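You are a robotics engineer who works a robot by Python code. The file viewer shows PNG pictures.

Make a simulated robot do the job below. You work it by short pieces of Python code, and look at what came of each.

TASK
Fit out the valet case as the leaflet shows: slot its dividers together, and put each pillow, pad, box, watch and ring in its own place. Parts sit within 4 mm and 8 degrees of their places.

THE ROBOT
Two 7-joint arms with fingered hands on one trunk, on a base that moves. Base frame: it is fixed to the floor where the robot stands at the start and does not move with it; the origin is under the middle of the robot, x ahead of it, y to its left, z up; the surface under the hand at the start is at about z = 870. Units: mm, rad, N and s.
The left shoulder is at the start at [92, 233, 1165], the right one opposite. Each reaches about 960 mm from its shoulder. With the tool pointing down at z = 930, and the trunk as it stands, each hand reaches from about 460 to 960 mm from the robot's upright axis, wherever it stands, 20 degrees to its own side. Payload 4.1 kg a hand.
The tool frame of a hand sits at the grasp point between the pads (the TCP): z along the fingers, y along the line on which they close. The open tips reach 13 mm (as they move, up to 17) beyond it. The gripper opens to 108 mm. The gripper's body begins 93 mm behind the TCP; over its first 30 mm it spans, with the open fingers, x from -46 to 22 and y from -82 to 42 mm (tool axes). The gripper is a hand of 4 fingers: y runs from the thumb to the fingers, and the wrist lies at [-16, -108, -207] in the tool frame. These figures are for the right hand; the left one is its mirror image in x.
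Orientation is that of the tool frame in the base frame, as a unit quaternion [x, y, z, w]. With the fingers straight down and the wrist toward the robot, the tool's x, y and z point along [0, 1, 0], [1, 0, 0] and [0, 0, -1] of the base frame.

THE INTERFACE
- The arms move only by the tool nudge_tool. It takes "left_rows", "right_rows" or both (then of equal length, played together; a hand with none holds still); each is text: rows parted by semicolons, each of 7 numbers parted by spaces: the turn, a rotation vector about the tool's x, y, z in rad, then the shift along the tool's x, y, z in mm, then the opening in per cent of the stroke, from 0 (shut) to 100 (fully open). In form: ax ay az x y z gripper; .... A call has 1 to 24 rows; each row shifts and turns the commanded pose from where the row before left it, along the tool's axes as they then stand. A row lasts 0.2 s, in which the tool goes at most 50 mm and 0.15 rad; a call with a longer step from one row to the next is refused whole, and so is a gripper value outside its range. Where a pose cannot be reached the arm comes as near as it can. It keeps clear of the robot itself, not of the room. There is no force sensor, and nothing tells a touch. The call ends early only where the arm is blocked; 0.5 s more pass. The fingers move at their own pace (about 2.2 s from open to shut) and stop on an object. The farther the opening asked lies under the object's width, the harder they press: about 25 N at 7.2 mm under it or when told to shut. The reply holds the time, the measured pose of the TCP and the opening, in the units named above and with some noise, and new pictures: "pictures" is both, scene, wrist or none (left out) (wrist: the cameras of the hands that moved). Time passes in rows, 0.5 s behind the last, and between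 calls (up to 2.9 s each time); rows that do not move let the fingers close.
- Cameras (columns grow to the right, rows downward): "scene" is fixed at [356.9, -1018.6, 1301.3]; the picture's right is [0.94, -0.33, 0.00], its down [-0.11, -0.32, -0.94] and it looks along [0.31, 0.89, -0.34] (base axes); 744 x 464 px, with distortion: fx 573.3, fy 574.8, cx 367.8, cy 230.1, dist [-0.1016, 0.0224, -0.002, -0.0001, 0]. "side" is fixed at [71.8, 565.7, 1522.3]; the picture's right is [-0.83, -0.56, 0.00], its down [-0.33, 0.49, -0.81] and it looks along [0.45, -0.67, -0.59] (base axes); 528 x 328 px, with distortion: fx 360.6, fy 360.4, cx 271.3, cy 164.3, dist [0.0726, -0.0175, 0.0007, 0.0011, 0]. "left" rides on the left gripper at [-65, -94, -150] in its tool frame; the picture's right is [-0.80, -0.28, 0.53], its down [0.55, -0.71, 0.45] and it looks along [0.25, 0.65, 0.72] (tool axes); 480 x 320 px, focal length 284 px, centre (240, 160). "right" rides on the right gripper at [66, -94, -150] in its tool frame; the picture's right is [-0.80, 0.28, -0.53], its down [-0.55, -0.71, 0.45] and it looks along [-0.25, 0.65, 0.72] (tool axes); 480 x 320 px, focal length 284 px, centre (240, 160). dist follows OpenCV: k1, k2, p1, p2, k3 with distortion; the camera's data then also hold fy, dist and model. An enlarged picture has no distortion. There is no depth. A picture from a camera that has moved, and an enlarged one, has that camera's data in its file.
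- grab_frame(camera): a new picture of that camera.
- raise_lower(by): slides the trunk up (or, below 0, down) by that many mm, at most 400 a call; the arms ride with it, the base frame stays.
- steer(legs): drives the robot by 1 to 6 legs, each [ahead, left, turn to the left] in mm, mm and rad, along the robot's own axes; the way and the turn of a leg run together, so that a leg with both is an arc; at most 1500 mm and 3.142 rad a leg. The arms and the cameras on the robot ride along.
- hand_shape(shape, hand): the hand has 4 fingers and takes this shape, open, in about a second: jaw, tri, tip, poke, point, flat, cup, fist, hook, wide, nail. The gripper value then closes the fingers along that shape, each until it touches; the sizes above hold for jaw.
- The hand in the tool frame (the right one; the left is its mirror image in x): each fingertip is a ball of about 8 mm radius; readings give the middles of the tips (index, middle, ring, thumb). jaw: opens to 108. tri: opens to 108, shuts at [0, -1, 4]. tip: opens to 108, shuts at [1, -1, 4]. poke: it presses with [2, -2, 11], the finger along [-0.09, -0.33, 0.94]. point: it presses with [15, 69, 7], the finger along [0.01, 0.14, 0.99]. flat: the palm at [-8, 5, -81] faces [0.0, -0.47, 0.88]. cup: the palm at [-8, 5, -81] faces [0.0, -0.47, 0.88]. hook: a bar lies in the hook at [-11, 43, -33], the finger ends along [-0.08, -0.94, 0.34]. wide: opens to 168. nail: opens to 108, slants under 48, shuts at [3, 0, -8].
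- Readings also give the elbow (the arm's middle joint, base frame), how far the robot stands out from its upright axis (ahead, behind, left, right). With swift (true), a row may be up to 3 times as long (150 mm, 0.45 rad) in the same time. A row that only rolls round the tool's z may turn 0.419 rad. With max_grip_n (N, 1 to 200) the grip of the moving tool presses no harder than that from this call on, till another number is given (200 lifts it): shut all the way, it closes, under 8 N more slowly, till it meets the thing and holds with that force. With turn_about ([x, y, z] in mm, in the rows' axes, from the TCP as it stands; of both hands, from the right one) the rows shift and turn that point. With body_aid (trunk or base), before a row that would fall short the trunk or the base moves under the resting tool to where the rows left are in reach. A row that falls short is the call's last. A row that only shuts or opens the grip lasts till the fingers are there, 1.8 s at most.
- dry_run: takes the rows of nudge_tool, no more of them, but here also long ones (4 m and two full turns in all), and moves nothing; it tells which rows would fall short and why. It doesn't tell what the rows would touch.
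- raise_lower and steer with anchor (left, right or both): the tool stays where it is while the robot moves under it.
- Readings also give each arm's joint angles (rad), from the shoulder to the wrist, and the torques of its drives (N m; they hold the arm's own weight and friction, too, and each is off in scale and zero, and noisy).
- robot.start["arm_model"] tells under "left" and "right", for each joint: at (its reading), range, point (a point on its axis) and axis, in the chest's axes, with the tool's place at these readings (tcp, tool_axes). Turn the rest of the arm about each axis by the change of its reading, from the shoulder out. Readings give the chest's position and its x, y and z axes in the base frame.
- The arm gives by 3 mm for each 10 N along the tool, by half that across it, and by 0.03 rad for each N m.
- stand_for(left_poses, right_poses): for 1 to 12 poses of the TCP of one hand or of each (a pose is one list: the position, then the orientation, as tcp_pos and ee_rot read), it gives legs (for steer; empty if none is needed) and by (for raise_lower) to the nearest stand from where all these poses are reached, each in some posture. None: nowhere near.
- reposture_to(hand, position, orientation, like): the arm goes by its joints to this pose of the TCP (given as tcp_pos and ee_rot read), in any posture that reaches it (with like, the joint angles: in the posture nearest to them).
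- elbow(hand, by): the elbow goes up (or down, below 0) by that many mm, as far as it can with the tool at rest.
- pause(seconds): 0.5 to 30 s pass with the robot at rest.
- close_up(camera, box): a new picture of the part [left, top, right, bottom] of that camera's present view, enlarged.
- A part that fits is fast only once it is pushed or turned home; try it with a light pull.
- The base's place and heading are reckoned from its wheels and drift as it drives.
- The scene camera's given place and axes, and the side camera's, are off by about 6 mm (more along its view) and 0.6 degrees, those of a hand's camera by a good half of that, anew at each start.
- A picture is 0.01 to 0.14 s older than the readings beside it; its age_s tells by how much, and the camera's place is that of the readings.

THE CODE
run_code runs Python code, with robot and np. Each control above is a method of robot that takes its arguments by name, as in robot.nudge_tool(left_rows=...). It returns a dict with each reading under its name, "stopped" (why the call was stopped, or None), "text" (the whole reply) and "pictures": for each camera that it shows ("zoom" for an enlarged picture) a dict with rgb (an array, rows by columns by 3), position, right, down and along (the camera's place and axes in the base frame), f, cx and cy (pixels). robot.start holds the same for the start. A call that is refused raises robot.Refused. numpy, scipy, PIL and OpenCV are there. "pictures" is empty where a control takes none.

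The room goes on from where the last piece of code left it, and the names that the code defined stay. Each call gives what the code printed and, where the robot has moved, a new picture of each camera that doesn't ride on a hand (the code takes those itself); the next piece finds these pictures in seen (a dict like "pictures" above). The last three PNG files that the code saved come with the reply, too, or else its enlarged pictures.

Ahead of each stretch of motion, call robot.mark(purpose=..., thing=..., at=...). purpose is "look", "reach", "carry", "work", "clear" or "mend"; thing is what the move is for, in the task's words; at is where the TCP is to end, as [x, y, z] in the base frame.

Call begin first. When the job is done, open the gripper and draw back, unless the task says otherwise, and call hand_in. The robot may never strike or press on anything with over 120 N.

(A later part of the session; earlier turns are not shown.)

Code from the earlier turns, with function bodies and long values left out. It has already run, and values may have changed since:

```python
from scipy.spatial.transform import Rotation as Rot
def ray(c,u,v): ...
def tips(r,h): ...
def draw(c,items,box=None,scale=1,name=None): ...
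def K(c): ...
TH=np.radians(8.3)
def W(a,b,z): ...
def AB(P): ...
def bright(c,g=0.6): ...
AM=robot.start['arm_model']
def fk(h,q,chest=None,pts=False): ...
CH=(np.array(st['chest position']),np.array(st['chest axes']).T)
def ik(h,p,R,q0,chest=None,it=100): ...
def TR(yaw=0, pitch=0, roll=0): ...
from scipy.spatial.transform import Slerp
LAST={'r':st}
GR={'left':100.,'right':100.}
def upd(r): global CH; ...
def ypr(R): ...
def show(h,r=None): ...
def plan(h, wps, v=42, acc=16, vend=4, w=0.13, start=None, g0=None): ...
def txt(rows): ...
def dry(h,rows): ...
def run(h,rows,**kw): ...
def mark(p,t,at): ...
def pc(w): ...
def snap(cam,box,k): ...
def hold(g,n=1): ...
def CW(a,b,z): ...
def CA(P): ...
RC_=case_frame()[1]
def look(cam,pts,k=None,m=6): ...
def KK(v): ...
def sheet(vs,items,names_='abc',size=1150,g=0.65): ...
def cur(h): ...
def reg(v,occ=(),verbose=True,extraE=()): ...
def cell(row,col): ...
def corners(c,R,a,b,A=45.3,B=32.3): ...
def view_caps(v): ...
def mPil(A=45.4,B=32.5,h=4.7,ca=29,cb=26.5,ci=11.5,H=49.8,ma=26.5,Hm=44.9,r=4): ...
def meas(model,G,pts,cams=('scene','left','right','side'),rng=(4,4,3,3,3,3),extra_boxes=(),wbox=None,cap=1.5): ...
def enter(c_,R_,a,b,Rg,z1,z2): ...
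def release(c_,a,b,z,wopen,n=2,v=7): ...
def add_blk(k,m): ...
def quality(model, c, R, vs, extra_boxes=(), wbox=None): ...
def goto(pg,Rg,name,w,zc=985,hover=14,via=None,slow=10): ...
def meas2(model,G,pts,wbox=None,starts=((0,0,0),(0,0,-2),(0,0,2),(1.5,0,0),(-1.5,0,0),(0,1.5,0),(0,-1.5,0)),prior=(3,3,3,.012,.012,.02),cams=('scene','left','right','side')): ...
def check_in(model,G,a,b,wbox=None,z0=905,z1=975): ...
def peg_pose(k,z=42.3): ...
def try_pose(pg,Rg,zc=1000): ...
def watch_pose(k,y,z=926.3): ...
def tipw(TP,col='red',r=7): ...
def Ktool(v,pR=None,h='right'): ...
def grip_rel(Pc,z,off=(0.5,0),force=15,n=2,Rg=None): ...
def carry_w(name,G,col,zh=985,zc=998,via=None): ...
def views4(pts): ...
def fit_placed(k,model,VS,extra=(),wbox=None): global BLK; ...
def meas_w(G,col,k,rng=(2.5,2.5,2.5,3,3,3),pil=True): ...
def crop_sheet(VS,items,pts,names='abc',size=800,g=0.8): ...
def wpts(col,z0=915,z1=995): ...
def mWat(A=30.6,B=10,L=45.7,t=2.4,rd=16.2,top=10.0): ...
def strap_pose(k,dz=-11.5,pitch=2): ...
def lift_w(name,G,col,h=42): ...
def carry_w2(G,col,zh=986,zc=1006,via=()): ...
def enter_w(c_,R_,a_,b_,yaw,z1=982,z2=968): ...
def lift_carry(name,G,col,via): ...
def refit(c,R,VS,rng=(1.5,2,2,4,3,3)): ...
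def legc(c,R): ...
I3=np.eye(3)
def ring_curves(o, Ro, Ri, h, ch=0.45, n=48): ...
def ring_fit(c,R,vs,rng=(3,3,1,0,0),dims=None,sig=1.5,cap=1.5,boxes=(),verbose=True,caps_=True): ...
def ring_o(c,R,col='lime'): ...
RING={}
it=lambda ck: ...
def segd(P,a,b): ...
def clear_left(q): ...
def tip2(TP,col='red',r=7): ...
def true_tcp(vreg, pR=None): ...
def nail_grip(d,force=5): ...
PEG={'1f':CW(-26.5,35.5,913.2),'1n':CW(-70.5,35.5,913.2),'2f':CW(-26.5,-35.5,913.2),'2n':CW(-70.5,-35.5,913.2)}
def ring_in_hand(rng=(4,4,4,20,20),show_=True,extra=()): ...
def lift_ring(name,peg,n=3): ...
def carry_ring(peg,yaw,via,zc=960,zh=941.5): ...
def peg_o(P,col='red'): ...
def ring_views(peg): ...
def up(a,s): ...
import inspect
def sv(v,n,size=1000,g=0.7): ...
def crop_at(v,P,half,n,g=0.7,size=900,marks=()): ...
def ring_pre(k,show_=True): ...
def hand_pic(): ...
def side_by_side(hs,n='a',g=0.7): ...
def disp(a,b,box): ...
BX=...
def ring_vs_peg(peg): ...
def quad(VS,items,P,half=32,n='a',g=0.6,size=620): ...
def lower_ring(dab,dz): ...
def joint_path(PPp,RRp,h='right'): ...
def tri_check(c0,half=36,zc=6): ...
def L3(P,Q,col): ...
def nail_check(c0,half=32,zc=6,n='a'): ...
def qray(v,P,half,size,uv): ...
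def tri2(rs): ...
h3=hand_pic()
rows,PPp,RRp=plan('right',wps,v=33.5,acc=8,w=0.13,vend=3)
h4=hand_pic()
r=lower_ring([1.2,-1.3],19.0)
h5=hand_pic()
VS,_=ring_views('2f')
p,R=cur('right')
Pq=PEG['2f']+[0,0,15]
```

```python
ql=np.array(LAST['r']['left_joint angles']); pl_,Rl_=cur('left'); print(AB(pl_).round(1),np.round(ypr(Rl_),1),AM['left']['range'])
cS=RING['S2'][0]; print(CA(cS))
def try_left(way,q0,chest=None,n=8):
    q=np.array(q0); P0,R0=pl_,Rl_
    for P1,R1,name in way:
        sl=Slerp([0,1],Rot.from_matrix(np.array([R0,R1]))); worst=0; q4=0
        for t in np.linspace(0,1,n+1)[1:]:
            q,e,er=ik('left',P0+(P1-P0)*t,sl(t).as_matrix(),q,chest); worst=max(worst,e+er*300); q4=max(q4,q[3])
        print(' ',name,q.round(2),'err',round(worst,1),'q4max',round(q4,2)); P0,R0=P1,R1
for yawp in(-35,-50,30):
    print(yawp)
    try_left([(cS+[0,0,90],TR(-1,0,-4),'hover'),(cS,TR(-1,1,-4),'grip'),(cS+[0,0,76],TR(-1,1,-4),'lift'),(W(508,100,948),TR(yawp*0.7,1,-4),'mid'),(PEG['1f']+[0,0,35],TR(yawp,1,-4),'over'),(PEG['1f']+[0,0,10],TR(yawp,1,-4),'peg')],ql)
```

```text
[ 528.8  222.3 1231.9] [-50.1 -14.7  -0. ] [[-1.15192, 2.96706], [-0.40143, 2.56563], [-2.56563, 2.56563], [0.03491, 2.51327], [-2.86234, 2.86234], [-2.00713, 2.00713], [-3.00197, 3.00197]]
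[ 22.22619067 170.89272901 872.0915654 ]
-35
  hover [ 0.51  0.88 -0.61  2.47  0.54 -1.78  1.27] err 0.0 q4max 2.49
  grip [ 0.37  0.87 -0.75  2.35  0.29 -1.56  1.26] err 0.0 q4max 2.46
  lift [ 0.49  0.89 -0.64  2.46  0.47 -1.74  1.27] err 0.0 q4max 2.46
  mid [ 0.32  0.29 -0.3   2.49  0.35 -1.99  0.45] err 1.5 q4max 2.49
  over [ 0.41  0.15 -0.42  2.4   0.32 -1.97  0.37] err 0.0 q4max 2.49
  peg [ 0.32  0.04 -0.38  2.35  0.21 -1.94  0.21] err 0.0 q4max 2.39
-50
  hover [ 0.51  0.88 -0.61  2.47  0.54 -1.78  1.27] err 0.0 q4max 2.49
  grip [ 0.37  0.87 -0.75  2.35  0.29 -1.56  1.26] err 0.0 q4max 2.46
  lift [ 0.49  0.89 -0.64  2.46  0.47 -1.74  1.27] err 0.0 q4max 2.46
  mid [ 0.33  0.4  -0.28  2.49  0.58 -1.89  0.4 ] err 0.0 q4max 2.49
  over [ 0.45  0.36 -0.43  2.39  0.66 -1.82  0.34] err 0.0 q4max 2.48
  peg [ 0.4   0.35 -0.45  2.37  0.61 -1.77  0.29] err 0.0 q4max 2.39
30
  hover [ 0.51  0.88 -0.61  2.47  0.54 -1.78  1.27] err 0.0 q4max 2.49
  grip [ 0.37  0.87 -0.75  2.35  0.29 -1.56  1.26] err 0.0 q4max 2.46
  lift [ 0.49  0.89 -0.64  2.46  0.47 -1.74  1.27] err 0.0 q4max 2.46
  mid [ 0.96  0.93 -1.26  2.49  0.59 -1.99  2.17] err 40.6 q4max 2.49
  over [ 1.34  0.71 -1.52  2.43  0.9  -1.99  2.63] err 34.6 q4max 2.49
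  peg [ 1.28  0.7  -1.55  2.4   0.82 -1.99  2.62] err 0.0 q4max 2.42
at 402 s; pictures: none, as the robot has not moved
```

```python
pl0=pl_.copy()
for dzt in(60,100):
  ch=(CH[0]+[0,0,dzt],CH[1]); pl_=pl0+[0,0,dzt]
  for yawp in(-35,-50):
    print(dzt,yawp)
    try_left([(cS+[0,0,200],TR(-15,0,-4),'high'),(cS+[0,0,90],TR(-1,0,-4),'hover'),(cS,TR(-1,1,-4),'grip'),(cS+[0,0,76],TR(-1,1,-4),'lift'),(W(508,100,948),TR(yawp*0.7,1,-4),'mid'),(PEG['1f']+[0,0,35],TR(yawp,1,-4),'over'),(PEG['1f']+[0,0,10],TR(yawp,1,-4),'peg')],ql,ch)
pl_=pl0
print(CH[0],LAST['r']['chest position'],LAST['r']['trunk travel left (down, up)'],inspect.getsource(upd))
```

```text
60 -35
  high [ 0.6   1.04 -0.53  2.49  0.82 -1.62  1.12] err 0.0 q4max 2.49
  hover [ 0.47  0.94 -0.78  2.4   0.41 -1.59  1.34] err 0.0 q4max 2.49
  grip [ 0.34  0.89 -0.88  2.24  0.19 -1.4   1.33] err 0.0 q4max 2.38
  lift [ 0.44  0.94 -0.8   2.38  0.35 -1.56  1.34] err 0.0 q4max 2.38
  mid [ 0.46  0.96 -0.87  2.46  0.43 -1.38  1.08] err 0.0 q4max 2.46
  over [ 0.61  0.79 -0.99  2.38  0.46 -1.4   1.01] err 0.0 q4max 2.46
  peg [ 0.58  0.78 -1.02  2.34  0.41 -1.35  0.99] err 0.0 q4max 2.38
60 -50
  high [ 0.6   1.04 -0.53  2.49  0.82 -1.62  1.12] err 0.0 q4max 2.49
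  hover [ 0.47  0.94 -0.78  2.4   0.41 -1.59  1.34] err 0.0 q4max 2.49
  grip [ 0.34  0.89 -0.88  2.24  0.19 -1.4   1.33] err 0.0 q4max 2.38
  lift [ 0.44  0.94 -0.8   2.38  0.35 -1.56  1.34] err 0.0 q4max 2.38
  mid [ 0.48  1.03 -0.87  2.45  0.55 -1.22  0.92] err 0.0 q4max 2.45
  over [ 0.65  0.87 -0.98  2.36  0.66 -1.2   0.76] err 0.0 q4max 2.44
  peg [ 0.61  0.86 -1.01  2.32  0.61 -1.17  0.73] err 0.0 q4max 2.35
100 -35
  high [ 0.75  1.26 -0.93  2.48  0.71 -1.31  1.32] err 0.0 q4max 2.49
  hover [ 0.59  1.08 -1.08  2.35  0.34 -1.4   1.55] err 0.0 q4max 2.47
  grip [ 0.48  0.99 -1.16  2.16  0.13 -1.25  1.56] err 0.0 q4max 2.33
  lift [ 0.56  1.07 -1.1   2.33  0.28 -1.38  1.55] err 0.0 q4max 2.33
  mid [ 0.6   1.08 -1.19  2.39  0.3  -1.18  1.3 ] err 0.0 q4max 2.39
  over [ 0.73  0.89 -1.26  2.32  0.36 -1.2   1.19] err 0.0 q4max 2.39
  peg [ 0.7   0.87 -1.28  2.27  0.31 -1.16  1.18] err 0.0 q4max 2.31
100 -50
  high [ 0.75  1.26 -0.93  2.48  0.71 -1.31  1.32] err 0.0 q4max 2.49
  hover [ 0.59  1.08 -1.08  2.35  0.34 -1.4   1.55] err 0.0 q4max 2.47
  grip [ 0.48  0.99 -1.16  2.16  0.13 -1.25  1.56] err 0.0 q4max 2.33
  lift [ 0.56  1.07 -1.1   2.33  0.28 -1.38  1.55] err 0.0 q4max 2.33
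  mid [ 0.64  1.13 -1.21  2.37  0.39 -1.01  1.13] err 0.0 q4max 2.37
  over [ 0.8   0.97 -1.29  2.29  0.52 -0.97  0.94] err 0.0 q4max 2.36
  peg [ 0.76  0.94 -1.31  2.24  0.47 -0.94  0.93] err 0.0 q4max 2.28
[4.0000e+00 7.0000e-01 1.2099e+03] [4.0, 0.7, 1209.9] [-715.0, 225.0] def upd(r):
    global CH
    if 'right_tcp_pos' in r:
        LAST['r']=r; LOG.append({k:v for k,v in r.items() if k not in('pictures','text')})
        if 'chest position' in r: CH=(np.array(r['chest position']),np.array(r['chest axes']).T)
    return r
at 402 s; pictures: none, as the robot has not moved
```

```python
p,R=cur('right'); mark('clear','gold ring',p+[0,0,100])
r=run('right',hold(pc(31),2)); print(r['right_fingertips'],GR)
VS,_=ring_views('2f'); c,Rr=ring_fit(PEG['2f']+[0,0,1],I3,VS,rng=(2,2,6,10,10),cap=3)
quad(VS,ring_o(c,Rr)+peg_o(PEG['2f']),PEG['2f']+[0,0,10],half=40)
if c[2]<916.5:
    r=upd(robot.raise_lower(by=100)); show('right'); show('left'); print(r['chest position'],r['stopped'])
```

```text
right t 403.5 ab [507.9 -57.9 924. ] ypr [32.06  1.38 -0.25] w 31.5 q [ 1.3   0.79 -1.58  2.3   0.55 -1.1   1.35] elb [ 435. -410. 1180.] stop None
[[2.1, 23.1, -8.5], [-9.1, -3.7, -52.2], [-27.4, -8.0, -60.6], [-0.1, -24.1, -9.0]] {'left': 100.0, 'right': 28.703703703703702}
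ring ab [506.65 -55.91 913.16] case [-26.81 -35.86 913.16] normal [-0.057  0.066  0.996] x [-0.52 -0.18 -1.05 -3.24 -3.82] score 0.60 [10, 69, 54, 67]
right t 405.2 ab [ 507.8  -57.5 1022.4] ypr [32.06  1.33 -0.14] w 31.8 q [ 1.3   0.79 -1.59  2.3   0.55 -1.1   1.35] elb [ 430. -407. 1279.] stop None
left t 405.2 ab [ 529.3  222.6 1330.2] ypr [-5.008e+01 -1.472e+01  4.000e-02] w 107.5 q [ 1.32  1.49 -0.61  2.17  1.96 -1.59  0.38] elb [ 249.  572. 1415.] stop None
[3.5, 1.4, 1308.0] None
at 405 s; pictures: scene, side, a.png
```

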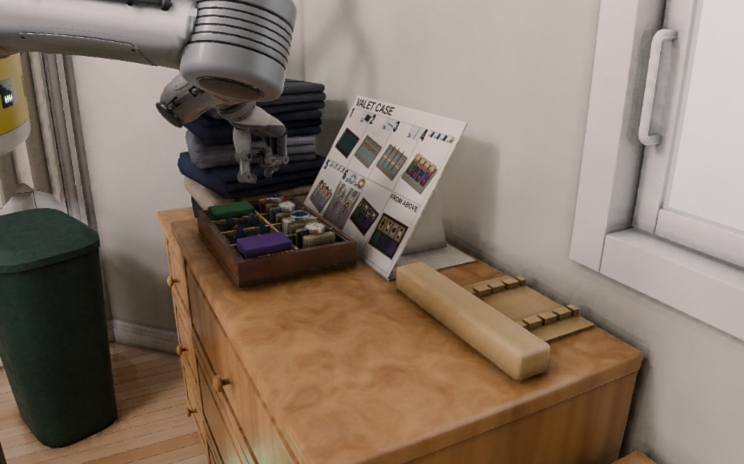

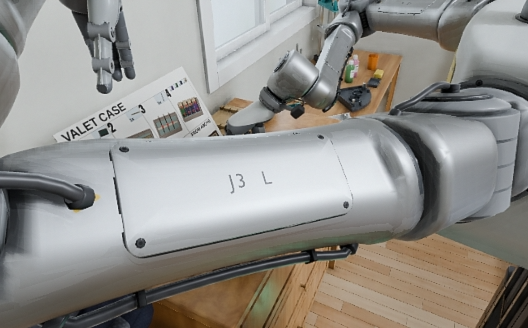

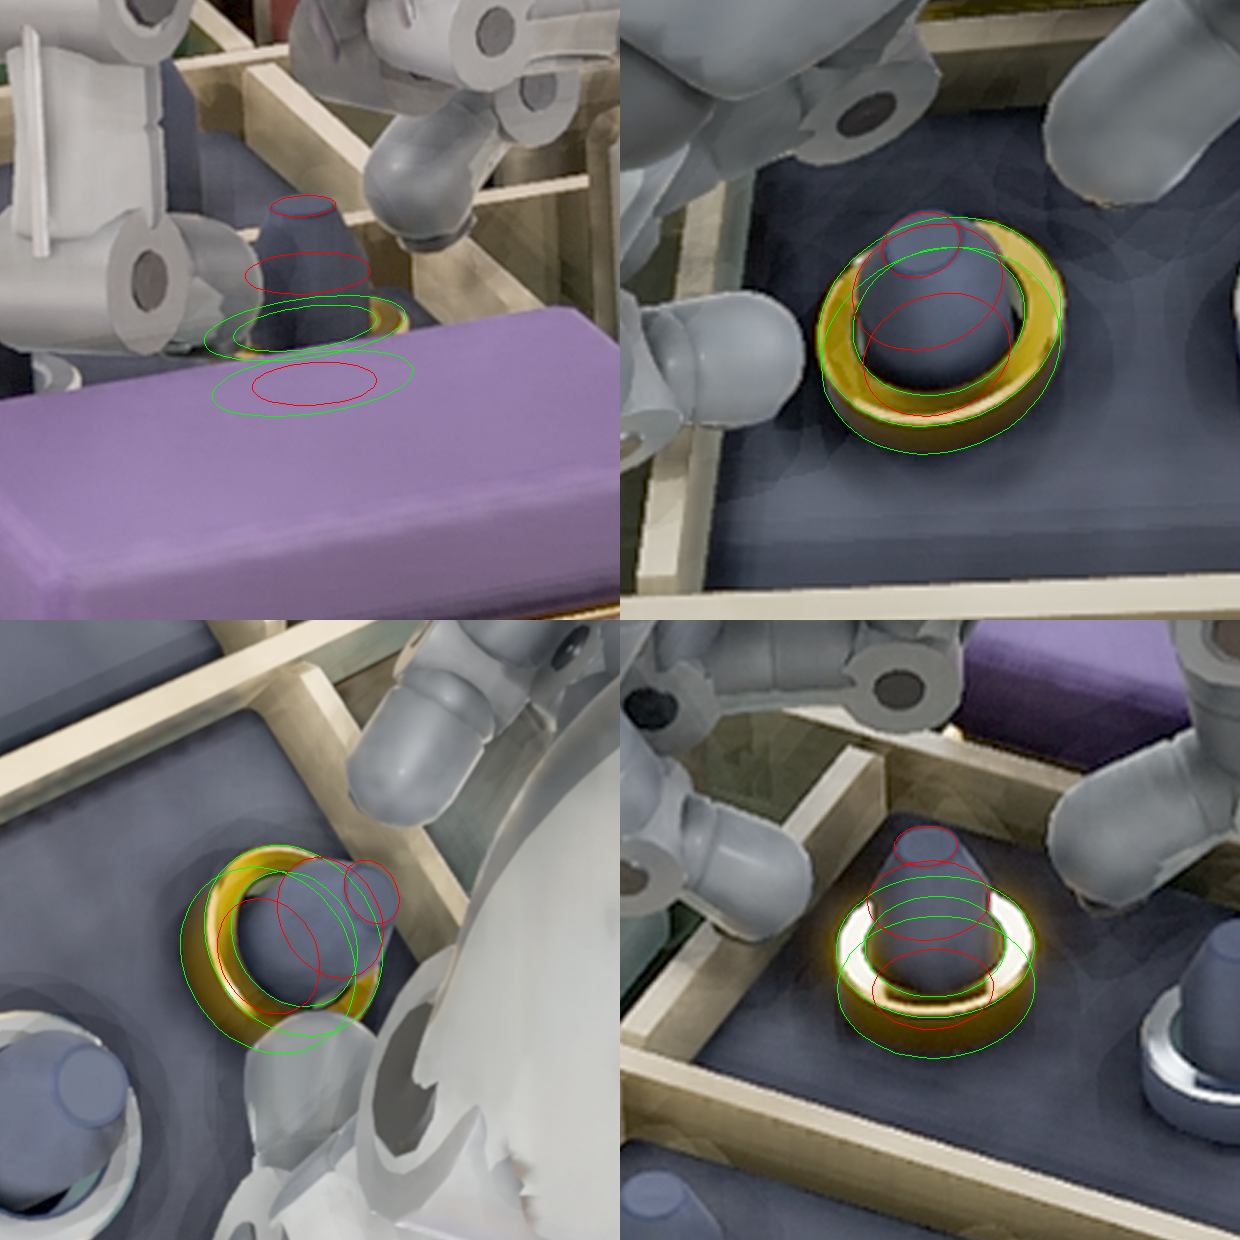

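```python
def fit_len(rows,n):
    if len(rows)<n: rows=np.vstack([rows,hold(rows[-1][6],n-len(rows))])
    return rows
ROL=np.array([-1.4,0.0,0.0]); cS=RING['S2'][0]
YC=np.degrees(np.arctan2(RC_[1,0],RC_[0,0])-TH); print('case yaw',YC)
RgL=TR(YC,0.8,-5); phL=np.r_[(cS-RgL@ROL)[:2],945]
wl=[dict(p=W(572,170,1110),R=TR(-14,-3,-3),g=pc(33),r=90),dict(p=phL+[0,0,25],R=RgL,r=20),dict(p=phL,v=18)]
rowsL,PL,RL=plan('left',wl,v=42,acc=14,w=0.12)
wr=[dict(p=W(495,-140,1075),R=TR(48,0),r=50),dict(p=W(470,-320,1135),R=TR(66,0))]
rowsR,PR,RR2=plan('right',wr,v=36,acc=12,w=0.12)
n=max(len(rowsL),len(rowsR)); rowsL=fit_len(rowsL,n); rowsR=fit_len(rowsR,n)
d=robot.dry_run(left_rows=txt(rowsL),right_rows=txt(rowsR))['text']; print(n,d[:600])
print(np.array([AB(x) for x in PL]).round(0).tolist()); QL=joint_path(PL,RL,'left'); print(QL[-1].round(2)); QR=joint_path(PR,RR2)
for q_ in QL[::2]:
    _,_,Pj,_=fk('left',q_,None,True); print(AB(Pj[3]).round(0),AB(Pj[5]).round(0))
```

```text
case yaw 0.6808374088215914
13 every row is in reach
left fingertips at the last pose, as now bent (base frame): [[586.0, 229.0, 943.0], [584.0, 248.0, 941.0], [581.0, 266.0, 944.0], [463.0, 225.0, 942.0]]
right fingertips at the last pose, as now bent (base frame): [[515.0, -226.0, 1144.0], [518.0, -255.0, 1187.0], [535.0, -264.0, 1196.0], [504.0, -272.0, 1145.0]]
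[[530.0, 223.0, 1331.0], [532.0, 220.0, 1319.0], [537.0, 214.0, 1294.0], [544.0, 205.0, 1257.0], [551.0, 196.0, 1218.0], [559.0, 187.0, 1179.0], [564.0, 178.0, 1141.0], [566.0, 171.0, 1104.0], [565.0, 165.0, 1063.0], [560.0, 159.0, 1024.0], [556.0, 156.0, 992.0], [554.0, 153.0, 971.0], [553.0, 153.0, 954.0], [553.0, 153.0, 945.0]]
max joint step [0.08 0.07 0.06 0.07 0.21 0.09 0.17] q6 [-1.6, -1.56, -1.49, -1.4, -1.33, -1.29, -1.29, -1.32, -1.34, -1.37, -1.39, -1.4, -1.38, -1.37] q4max 2.45
[ 0.58  1.08 -1.13  2.32  0.28 -1.37  1.61]
max joint step [0.08 0.11 0.06 0.04 0.27 0.12 0.3 ] q6 [-1.08, -1.04, -0.96, -0.84, -0.72, -0.62, -0.55, -0.52, -0.56, -0.62, -0.67, -0.69] q4max 2.39
[ 335.  530. 1411.] [ 509.  273. 1559.]
[ 329.  537. 1400.] [ 505.  267. 1520.]
[ 328.  543. 1369.] [ 496.  251. 1439.]
[ 339.  540. 1319.] [ 484.  231. 1355.]
[ 347.  528. 1254.] [ 469.  209. 1272.]
[ 340.  514. 1192.] [ 448.  192. 1197.]
[ 332.  507. 1163.] [ 442.  186. 1157.]
at 405 s; pictures: scene, side
```

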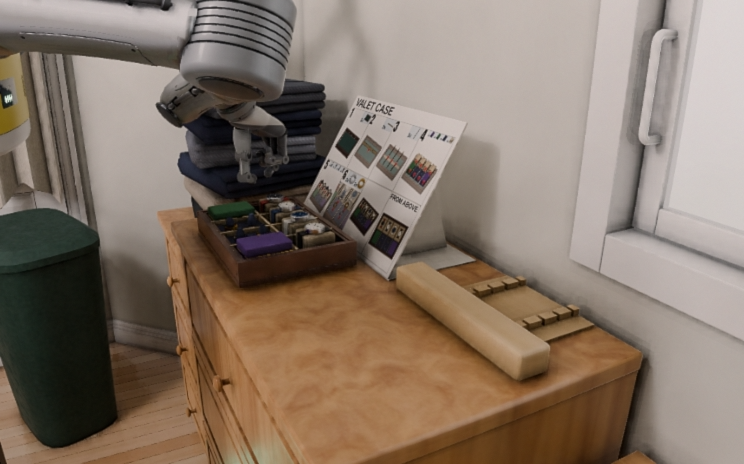

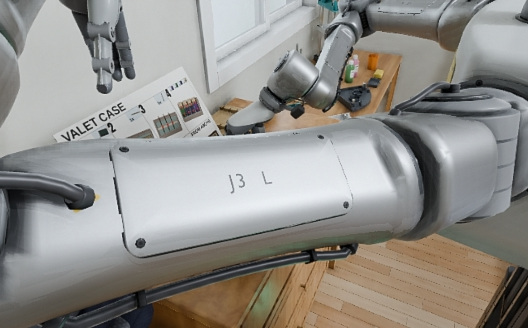

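```python
g=robot.grab_frame(camera='scene')['pictures']['scene']; g['cam']='scene'; ks=K(g)
for uv in[(176,88),(180,165),(186,190),(325,88)]:
    d=ray(ks,*uv); o=ks['position']; da=AB(o+d)-AB(o)
    print(uv,[ (AB(o)+da*(b_-AB(o)[1])/da[1]).round(0).tolist() for b_ in(280,320,400,500)])
gl=robot.grab_frame(camera='left')['pictures']['left']; gl['cam']='left'; kl=K(gl)
items=[]
for z,col in((900,'red'),(1000,'lime'),(1090,'yellow')):
    items.append(('line',[W(490,500,z),W(490,290,z),W(700,290,z)],col))
draw(bright(kl,0.7),items,scale=2.2,name='a.png')
draw(ks,items,box=[120,40,380,240],scale=4,name='b.png')
```

```text
(176, 88) [[433.0, 280.0, 1157.0], [440.0, 320.0, 1153.0], [453.0, 400.0, 1144.0], [469.0, 500.0, 1134.0]]
(180, 165) [[424.0, 280.0, 987.0], [430.0, 320.0, 978.0], [443.0, 400.0, 959.0], [459.0, 500.0, 936.0]]
(186, 190) [[431.0, 280.0, 928.0], [438.0, 320.0, 917.0], [451.0, 400.0, 894.0], [467.0, 500.0, 866.0]]
(325, 88) [[784.0, 280.0, 1141.0], [801.0, 320.0, 1137.0], [836.0, 400.0, 1127.0], [879.0, 500.0, 1115.0]]
at 405 s; pictures: a.png, b.png
```

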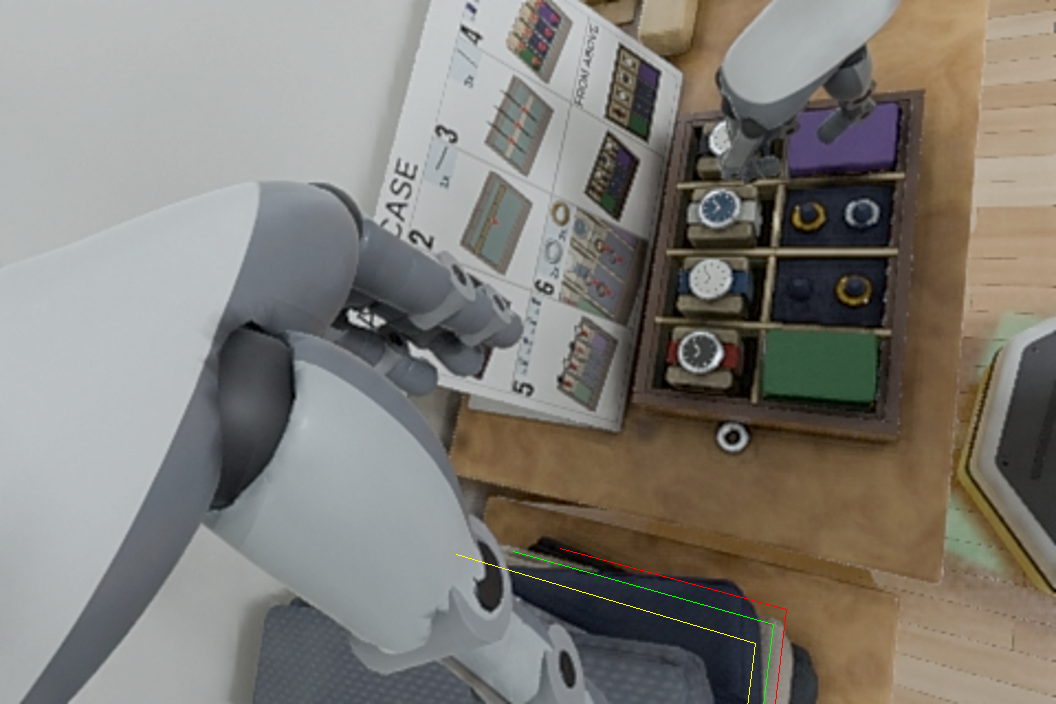

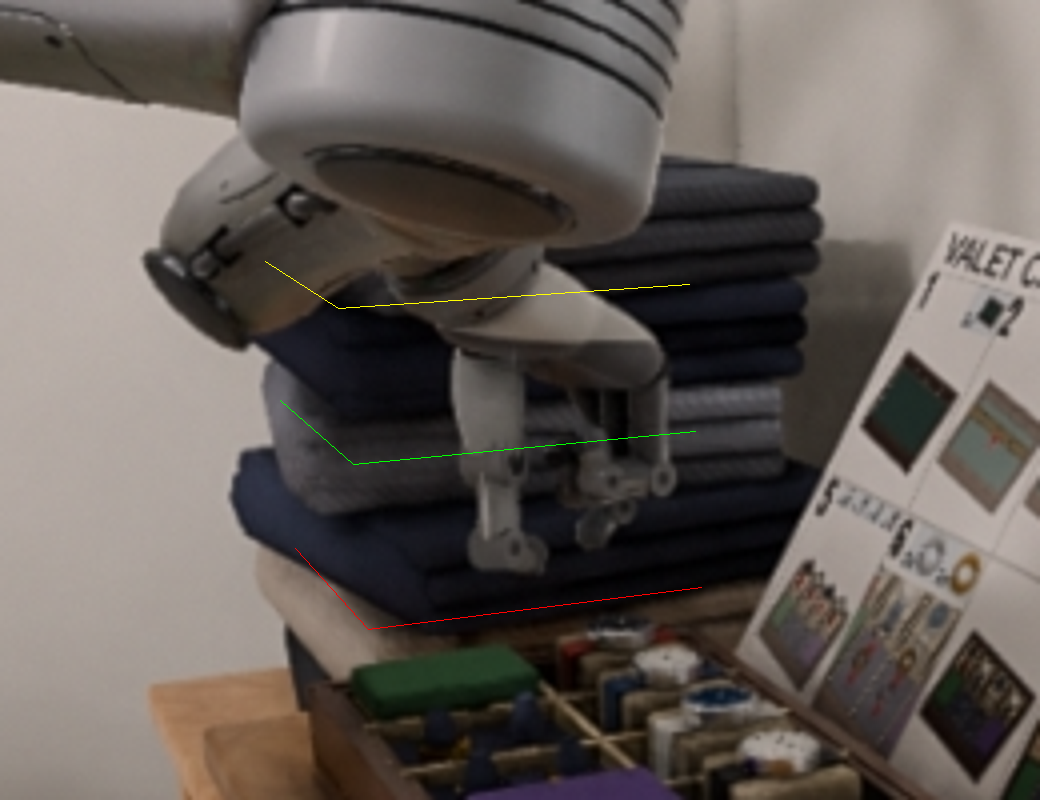

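```python
mark('mend','silver ring',np.r_[phL[:2],871])
r=upd(robot.hand_shape(shape='nail',hand='left')); GR['left']=100
r=upd(robot.nudge_tool(left_rows=txt(rowsL),right_rows=txt(rowsR))); GR['left']=float(rowsL[-1][6]); GR['right']=float(rowsR[-1][6])
show('left'); show('right'); print(r['stopped'],r['left_fingertips'])
p,R=cur('left'); TP=np.array(tips(LAST['r'],'left'))
pts=[cS+[x,y,z] for x in(-45,45) for y in(-45,30) for z in(0,50)]+[TP[i]+[x,y,z] for i in(0,3) for x in(-10,10) for y in(-10,10) for z in(-10,10)]
vL=look('left',pts,k=5); vLt=Ktool(vL,h='left')
c,_=ring_fit(cS,I3,[vLt],rng=(6,6,0.01,0,0),cap=3); print('in tool',(R.T@(c-p)).round(2),'ring-TCP case axes',(RC_.T@(c-p)).round(2))
wall=[('line',[CW(-111,156,921),CW(111,156,921)],'yellow')]
sheet([vLt],lambda ck:ring_o(c,I3)+[('ball',TP[i],7.2,'red') for i in(0,3)]+wall,size=1100,g=0.7)
```

```text
left t 409.9 ab [550.1 150.4 945.3] ypr [ 0.74  0.75 -4.94] w 33.8 q [ 0.55  1.07 -1.1   2.34  0.27 -1.38  1.59] elb [ 249.  544. 1151.] stop None
right t 409.9 ab [ 469.3 -319.7 1136. ] ypr [ 6.607e+01 -5.000e-02  3.400e-01] w 31.8 q [ 1.65  1.55 -1.65  2.26  2.05 -0.7  -0.48] elb [ 242. -566. 1442.] stop None
None [[-1.0, 25.0, -8.6], [9.9, -4.1, -51.4], [27.8, -7.7, -59.8], [1.1, -24.7, -8.7]]
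ring ab [552.44 152.87 872.08] case [ 21.46 172.37 872.08] normal [0. 0. 1.] x [-0.99  1.34 -0.01 -0.    0.  ] score 0.60 [72]
in tool [ 7.56  0.8  73.5 ] ring-TCP case axes [  1.79   1.16 -73.86]
at 410 s; pictures: scene, side, a.png
```

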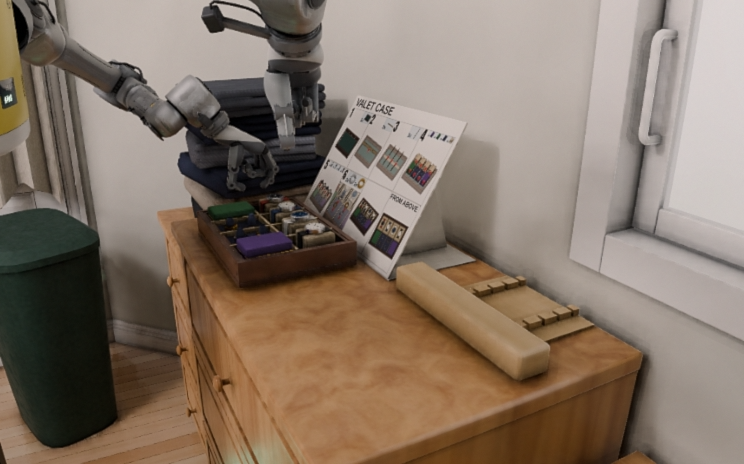

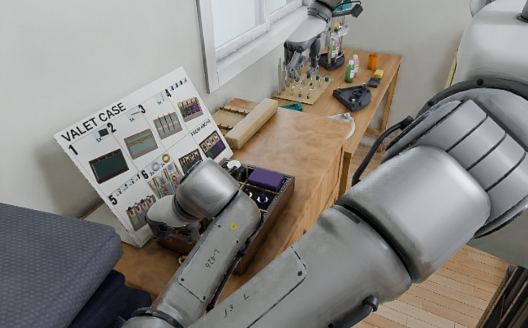

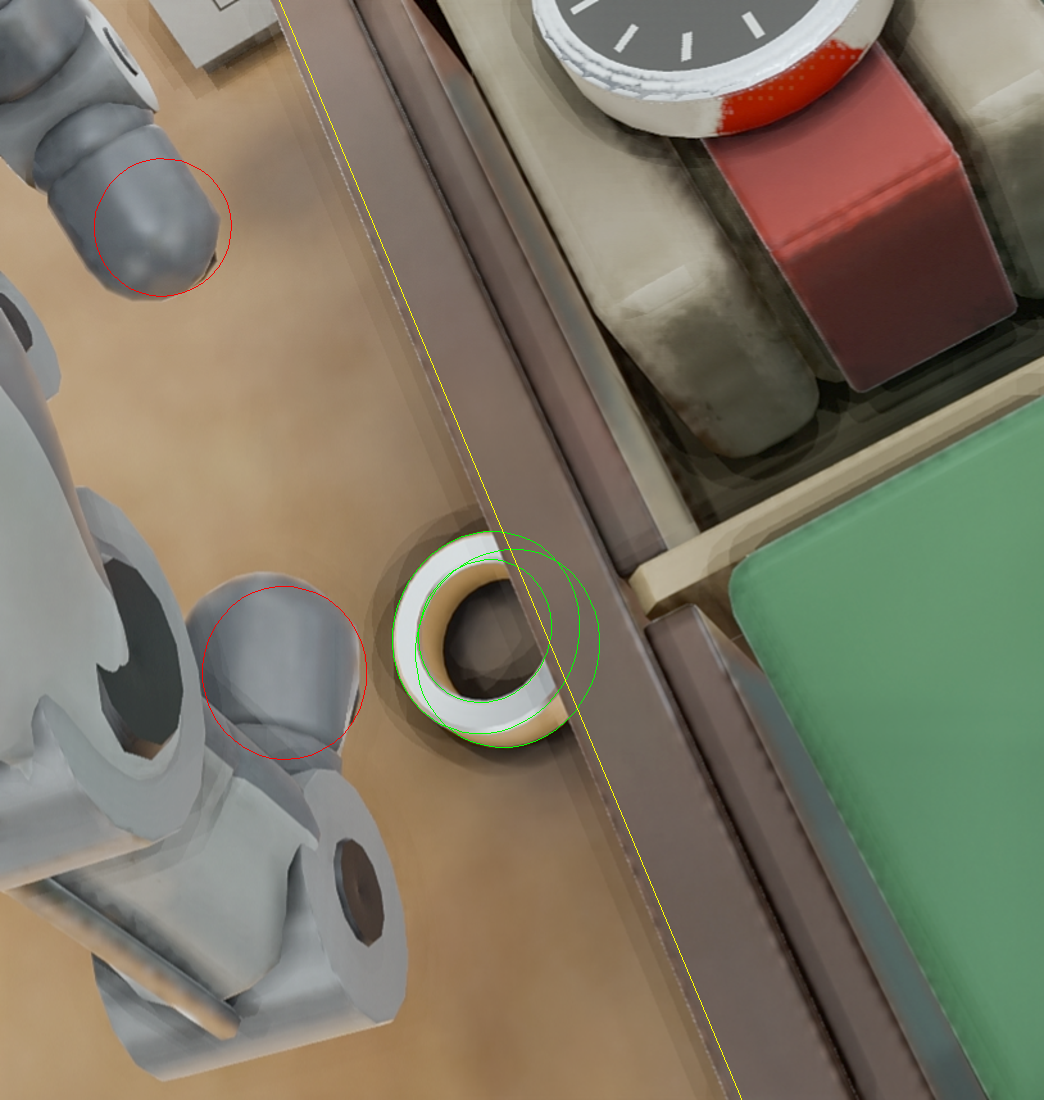

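```python
vR=snap('right',[0,20,400,320],3); reg(vR,[],verbose=True)
pts=[p+[x,y,z] for x in(-65,65) for y in(-40,40) for z in(-30,60)]
vRz=look('right',pts,k=6); 
kR=KK(vR); vRz['_k']=dict(K(vRz),position=kR['position'],right=kR['right'],down=kR['down'],along=kR['along'])
VS=[look('scene',pts),vRz]
quad(VS,[('ball',TP[i],7.2,'red') for i in(0,3)]+wall,p+[0,0,8],half=50,size=850,g=0.6)
```

```text
reg right n 183 med 0.24 [0.2  0.02 0.14] [-0.04  0.04 -0.09]
at 410 s; pictures: a.png
```

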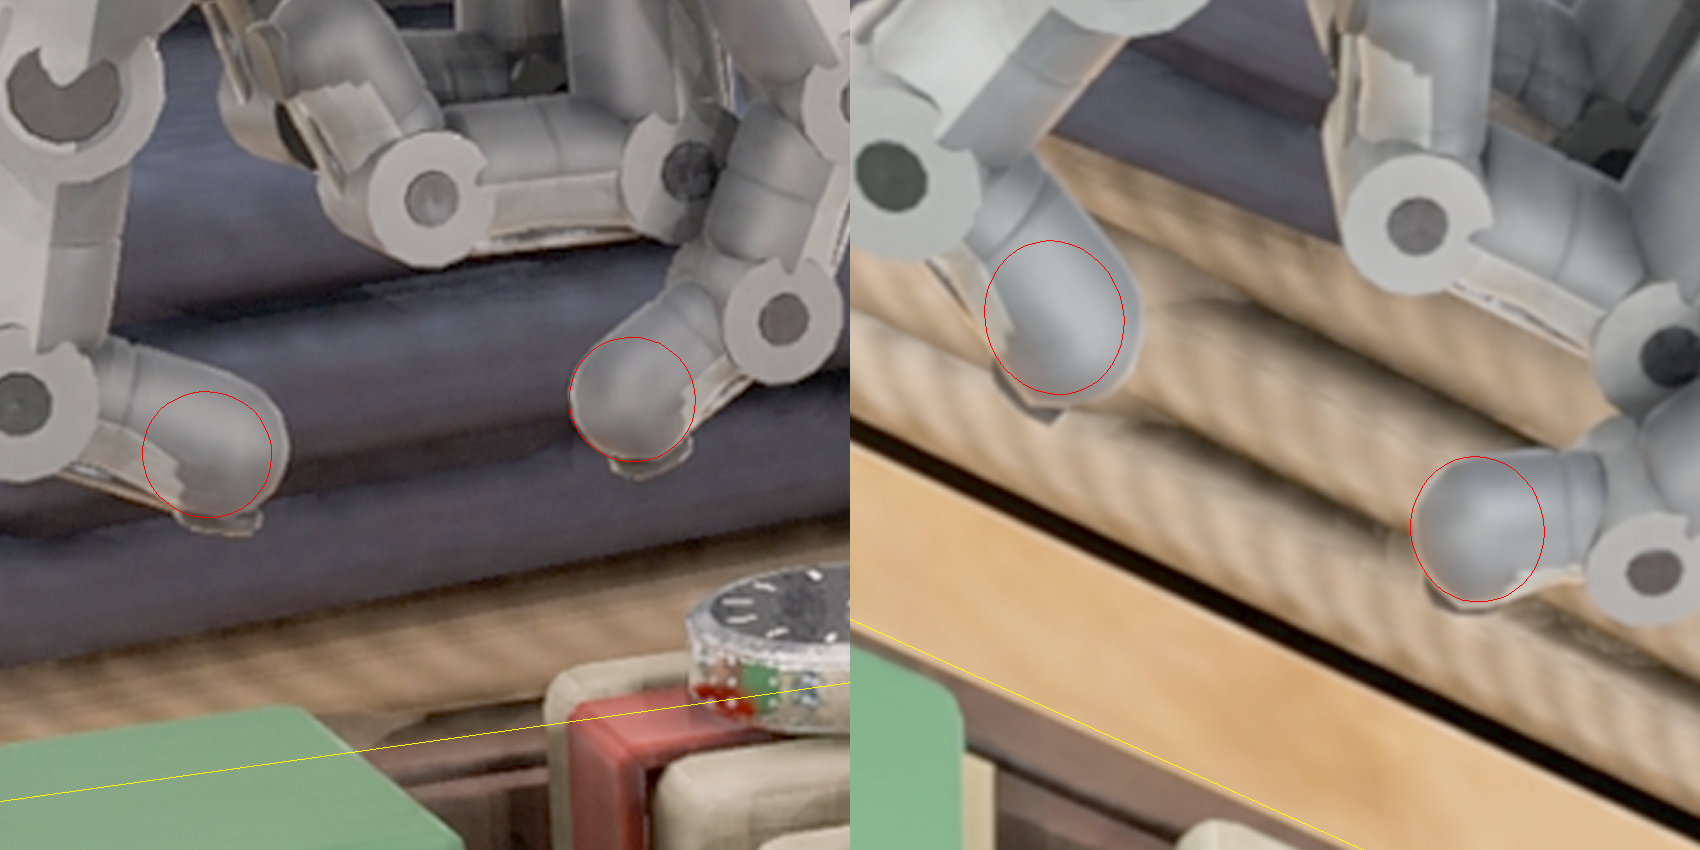

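```python
p,R=cur('left'); RgL=TR(YC,1.0,-4); d_=RC_@np.array([1.5,0.0,0])
wl=[dict(p=p+d_+[0,0,-20],R=RgL,r=10,v=16),dict(p=p+d_+[0,0,-66],v=14)]
rows,PL,RL=plan('left',wl,v=16,acc=10,vend=2.5); d=dry('left',rows)['text']; print(len(rows),d[:22])
r=run('left',rows); print(r['left_fingertips'])
HBL=[480-296,140,480-176,275]
def hand_picL():
    p,R=cur('left'); v=Ktool(snap('left',HBL,6),h='left'); v['pR']=(p,R); return v
g0=hand_picL(); p,R=cur('left'); TP=np.array(tips(LAST['r'],'left'))
c,_=ring_fit(cS,I3,[g0],rng=(5,5,0.01,0,0),cap=3); print('in tool',(R.T@(c-p)).round(2),'ring-TCP case axes',(RC_.T@(c-p)).round(2))
sheet([g0],lambda ck:ring_o(c,I3)+[('ball',TP[i],7.2,'red') for i in(0,3)]+wall,size=1000,g=0.7)
pts=[cS+[x,y,z] for x in(-65,65) for y in(-40,40) for z in(0,80)]
quad([look('side',pts),look('scene',pts)],wall,cS+[0,0,25],half=65,size=750,g=0.6,n='b')
```

```text
6 every row is in reach

left t 411.5 ab [551.  149.5 879.6] ypr [ 0.57  0.58 -4.03] w 33.8 q [ 0.48  1.   -1.16  2.2   0.14 -1.3   1.59] elb [ 237.  532. 1121.] stop None
[[-1.0, 25.0, -8.6], [9.9, -4.1, -51.4], [27.8, -7.7, -59.8], [1.1, -24.7, -8.7]]
ring ab [552.2  151.59 872.09] case [ 21.2  171.09 872.09] normal [-0.  0.  1.] x [-1.04  0.04 -0.   -0.   -0.  ] score 0.49 [42]
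in tool [2.14 0.94 7.73] ring-TCP case axes [ 1.03  1.59 -7.85]
at 412 s; pictures: scene, side, a.png, b.png
```

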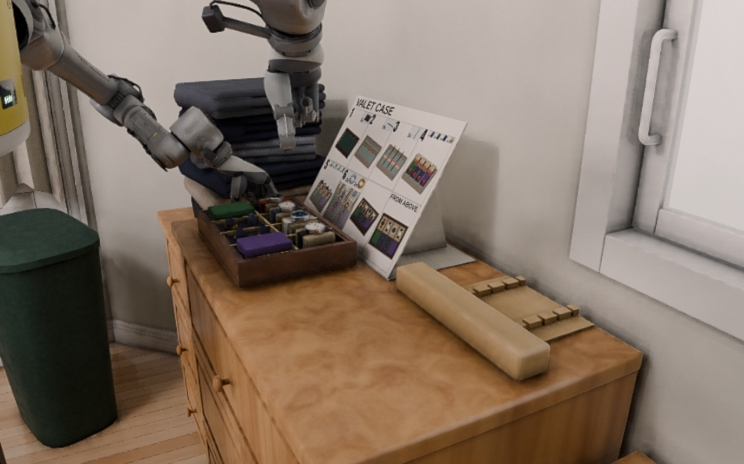

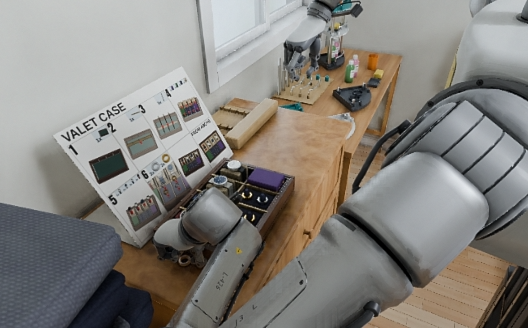

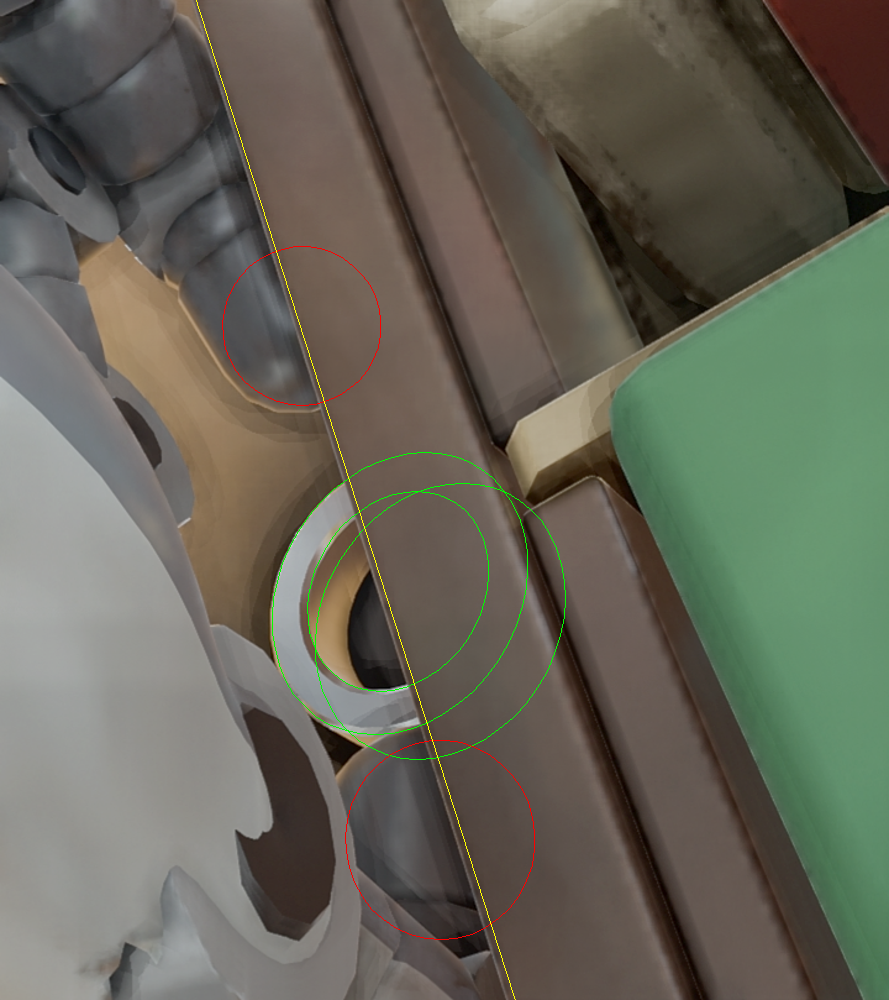

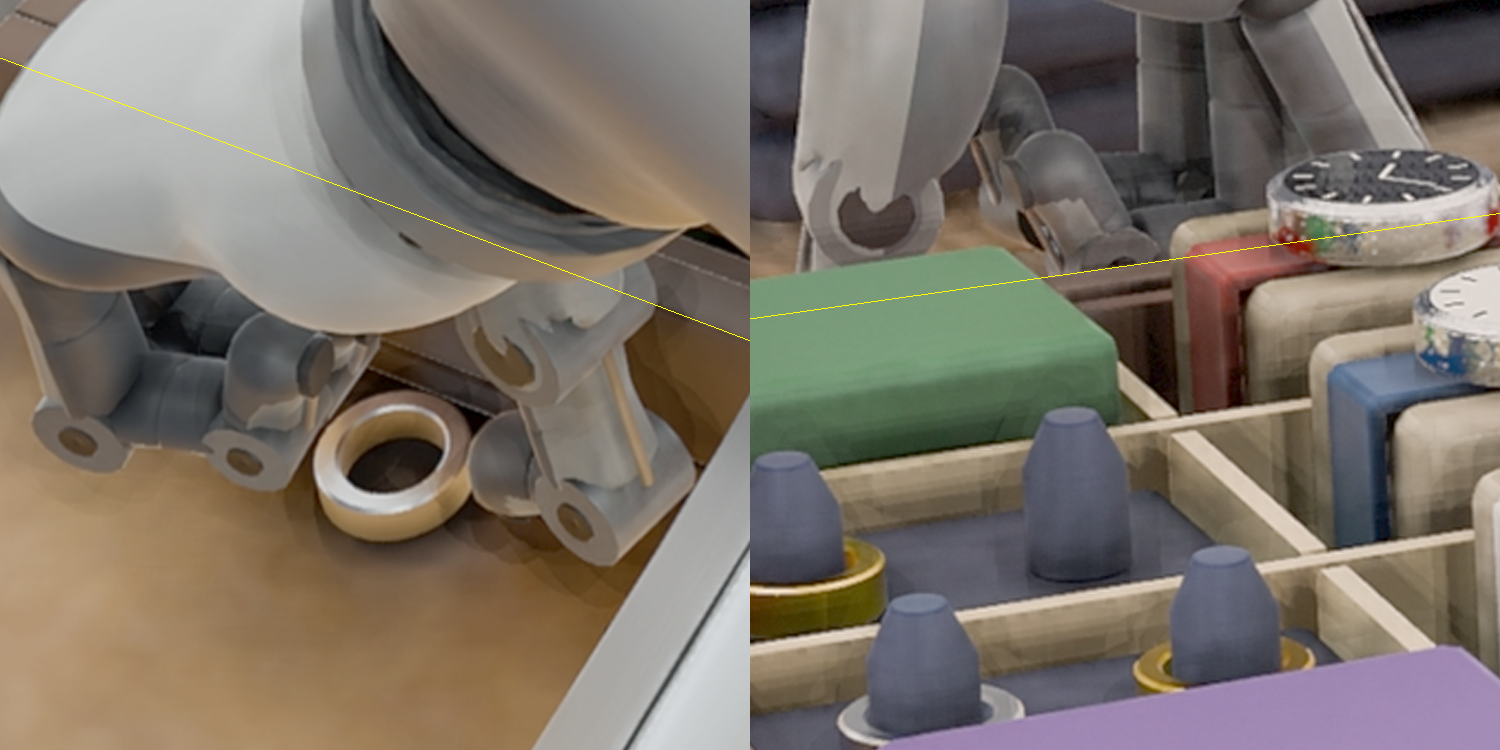

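```python
p,R=cur('left'); y0,p0_,r0_=ypr(R); R1=TR(y0,p0_+0.4,r0_); d_=RC_@np.array([1.1,1.3,0])
rows,_,_=plan('left',[dict(p=p+d_+[0,0,-4],R=R1,v=4,r=1.5),dict(p=p+d_+[0,0,-12.6],v=3.5)],vend=1.5)
rows=np.vstack([rows,hold(GR['left']),hold(0,2)])
r=run('left',rows,max_grip_n=4); print(r['left_fingertips'])
g1=hand_picL()
pts=[cS+[x,y,z] for x in(-50,50) for y in(-30,30) for z in(0,45)]
s1=look('side',pts)
p,R=cur('left'); mark('carry','silver ring',PEG['1f']+[0,0,11])
r=run('left',np.array([np.r_[0,0,0,R.T@np.array([0,0,7.]),0]]*2),max_grip_n=2.5); print(r['left_fingertips'])
g2=hand_picL(); s2=look('side',pts)
side_by_side([g1,g2],'a')
quad([s1,s2],[],cS+[0,0,10],half=38,size=800,g=0.6,n='b')
```

```text
left t 413.5 ab [554.5 151.2 869.7] ypr [ 0.6   1.48 -4.02] w 21.6 q [ 0.48  0.99 -1.18  2.17  0.1  -1.27  1.61] elb [ 236.  530. 1116.] stop None
[[-2.3, 19.6, -7.2], [9.9, -4.1, -51.4], [27.8, -7.7, -59.8], [0.5, -19.3, -8.4]]
left t 414.5 ab [552.7 151.9 880.4] ypr [ 0.75  1.31 -4.01] w 22.2 q [ 0.48  1.   -1.17  2.2   0.13 -1.29  1.6 ] elb [ 236.  534. 1122.] stop None
[[-3.1, 17.6, -7.0], [8.8, -4.5, -57.3], [27.3, -7.3, -65.9], [0.5, -19.3, -8.4]]
at 414 s; pictures: scene, side, a.png, b.png
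```

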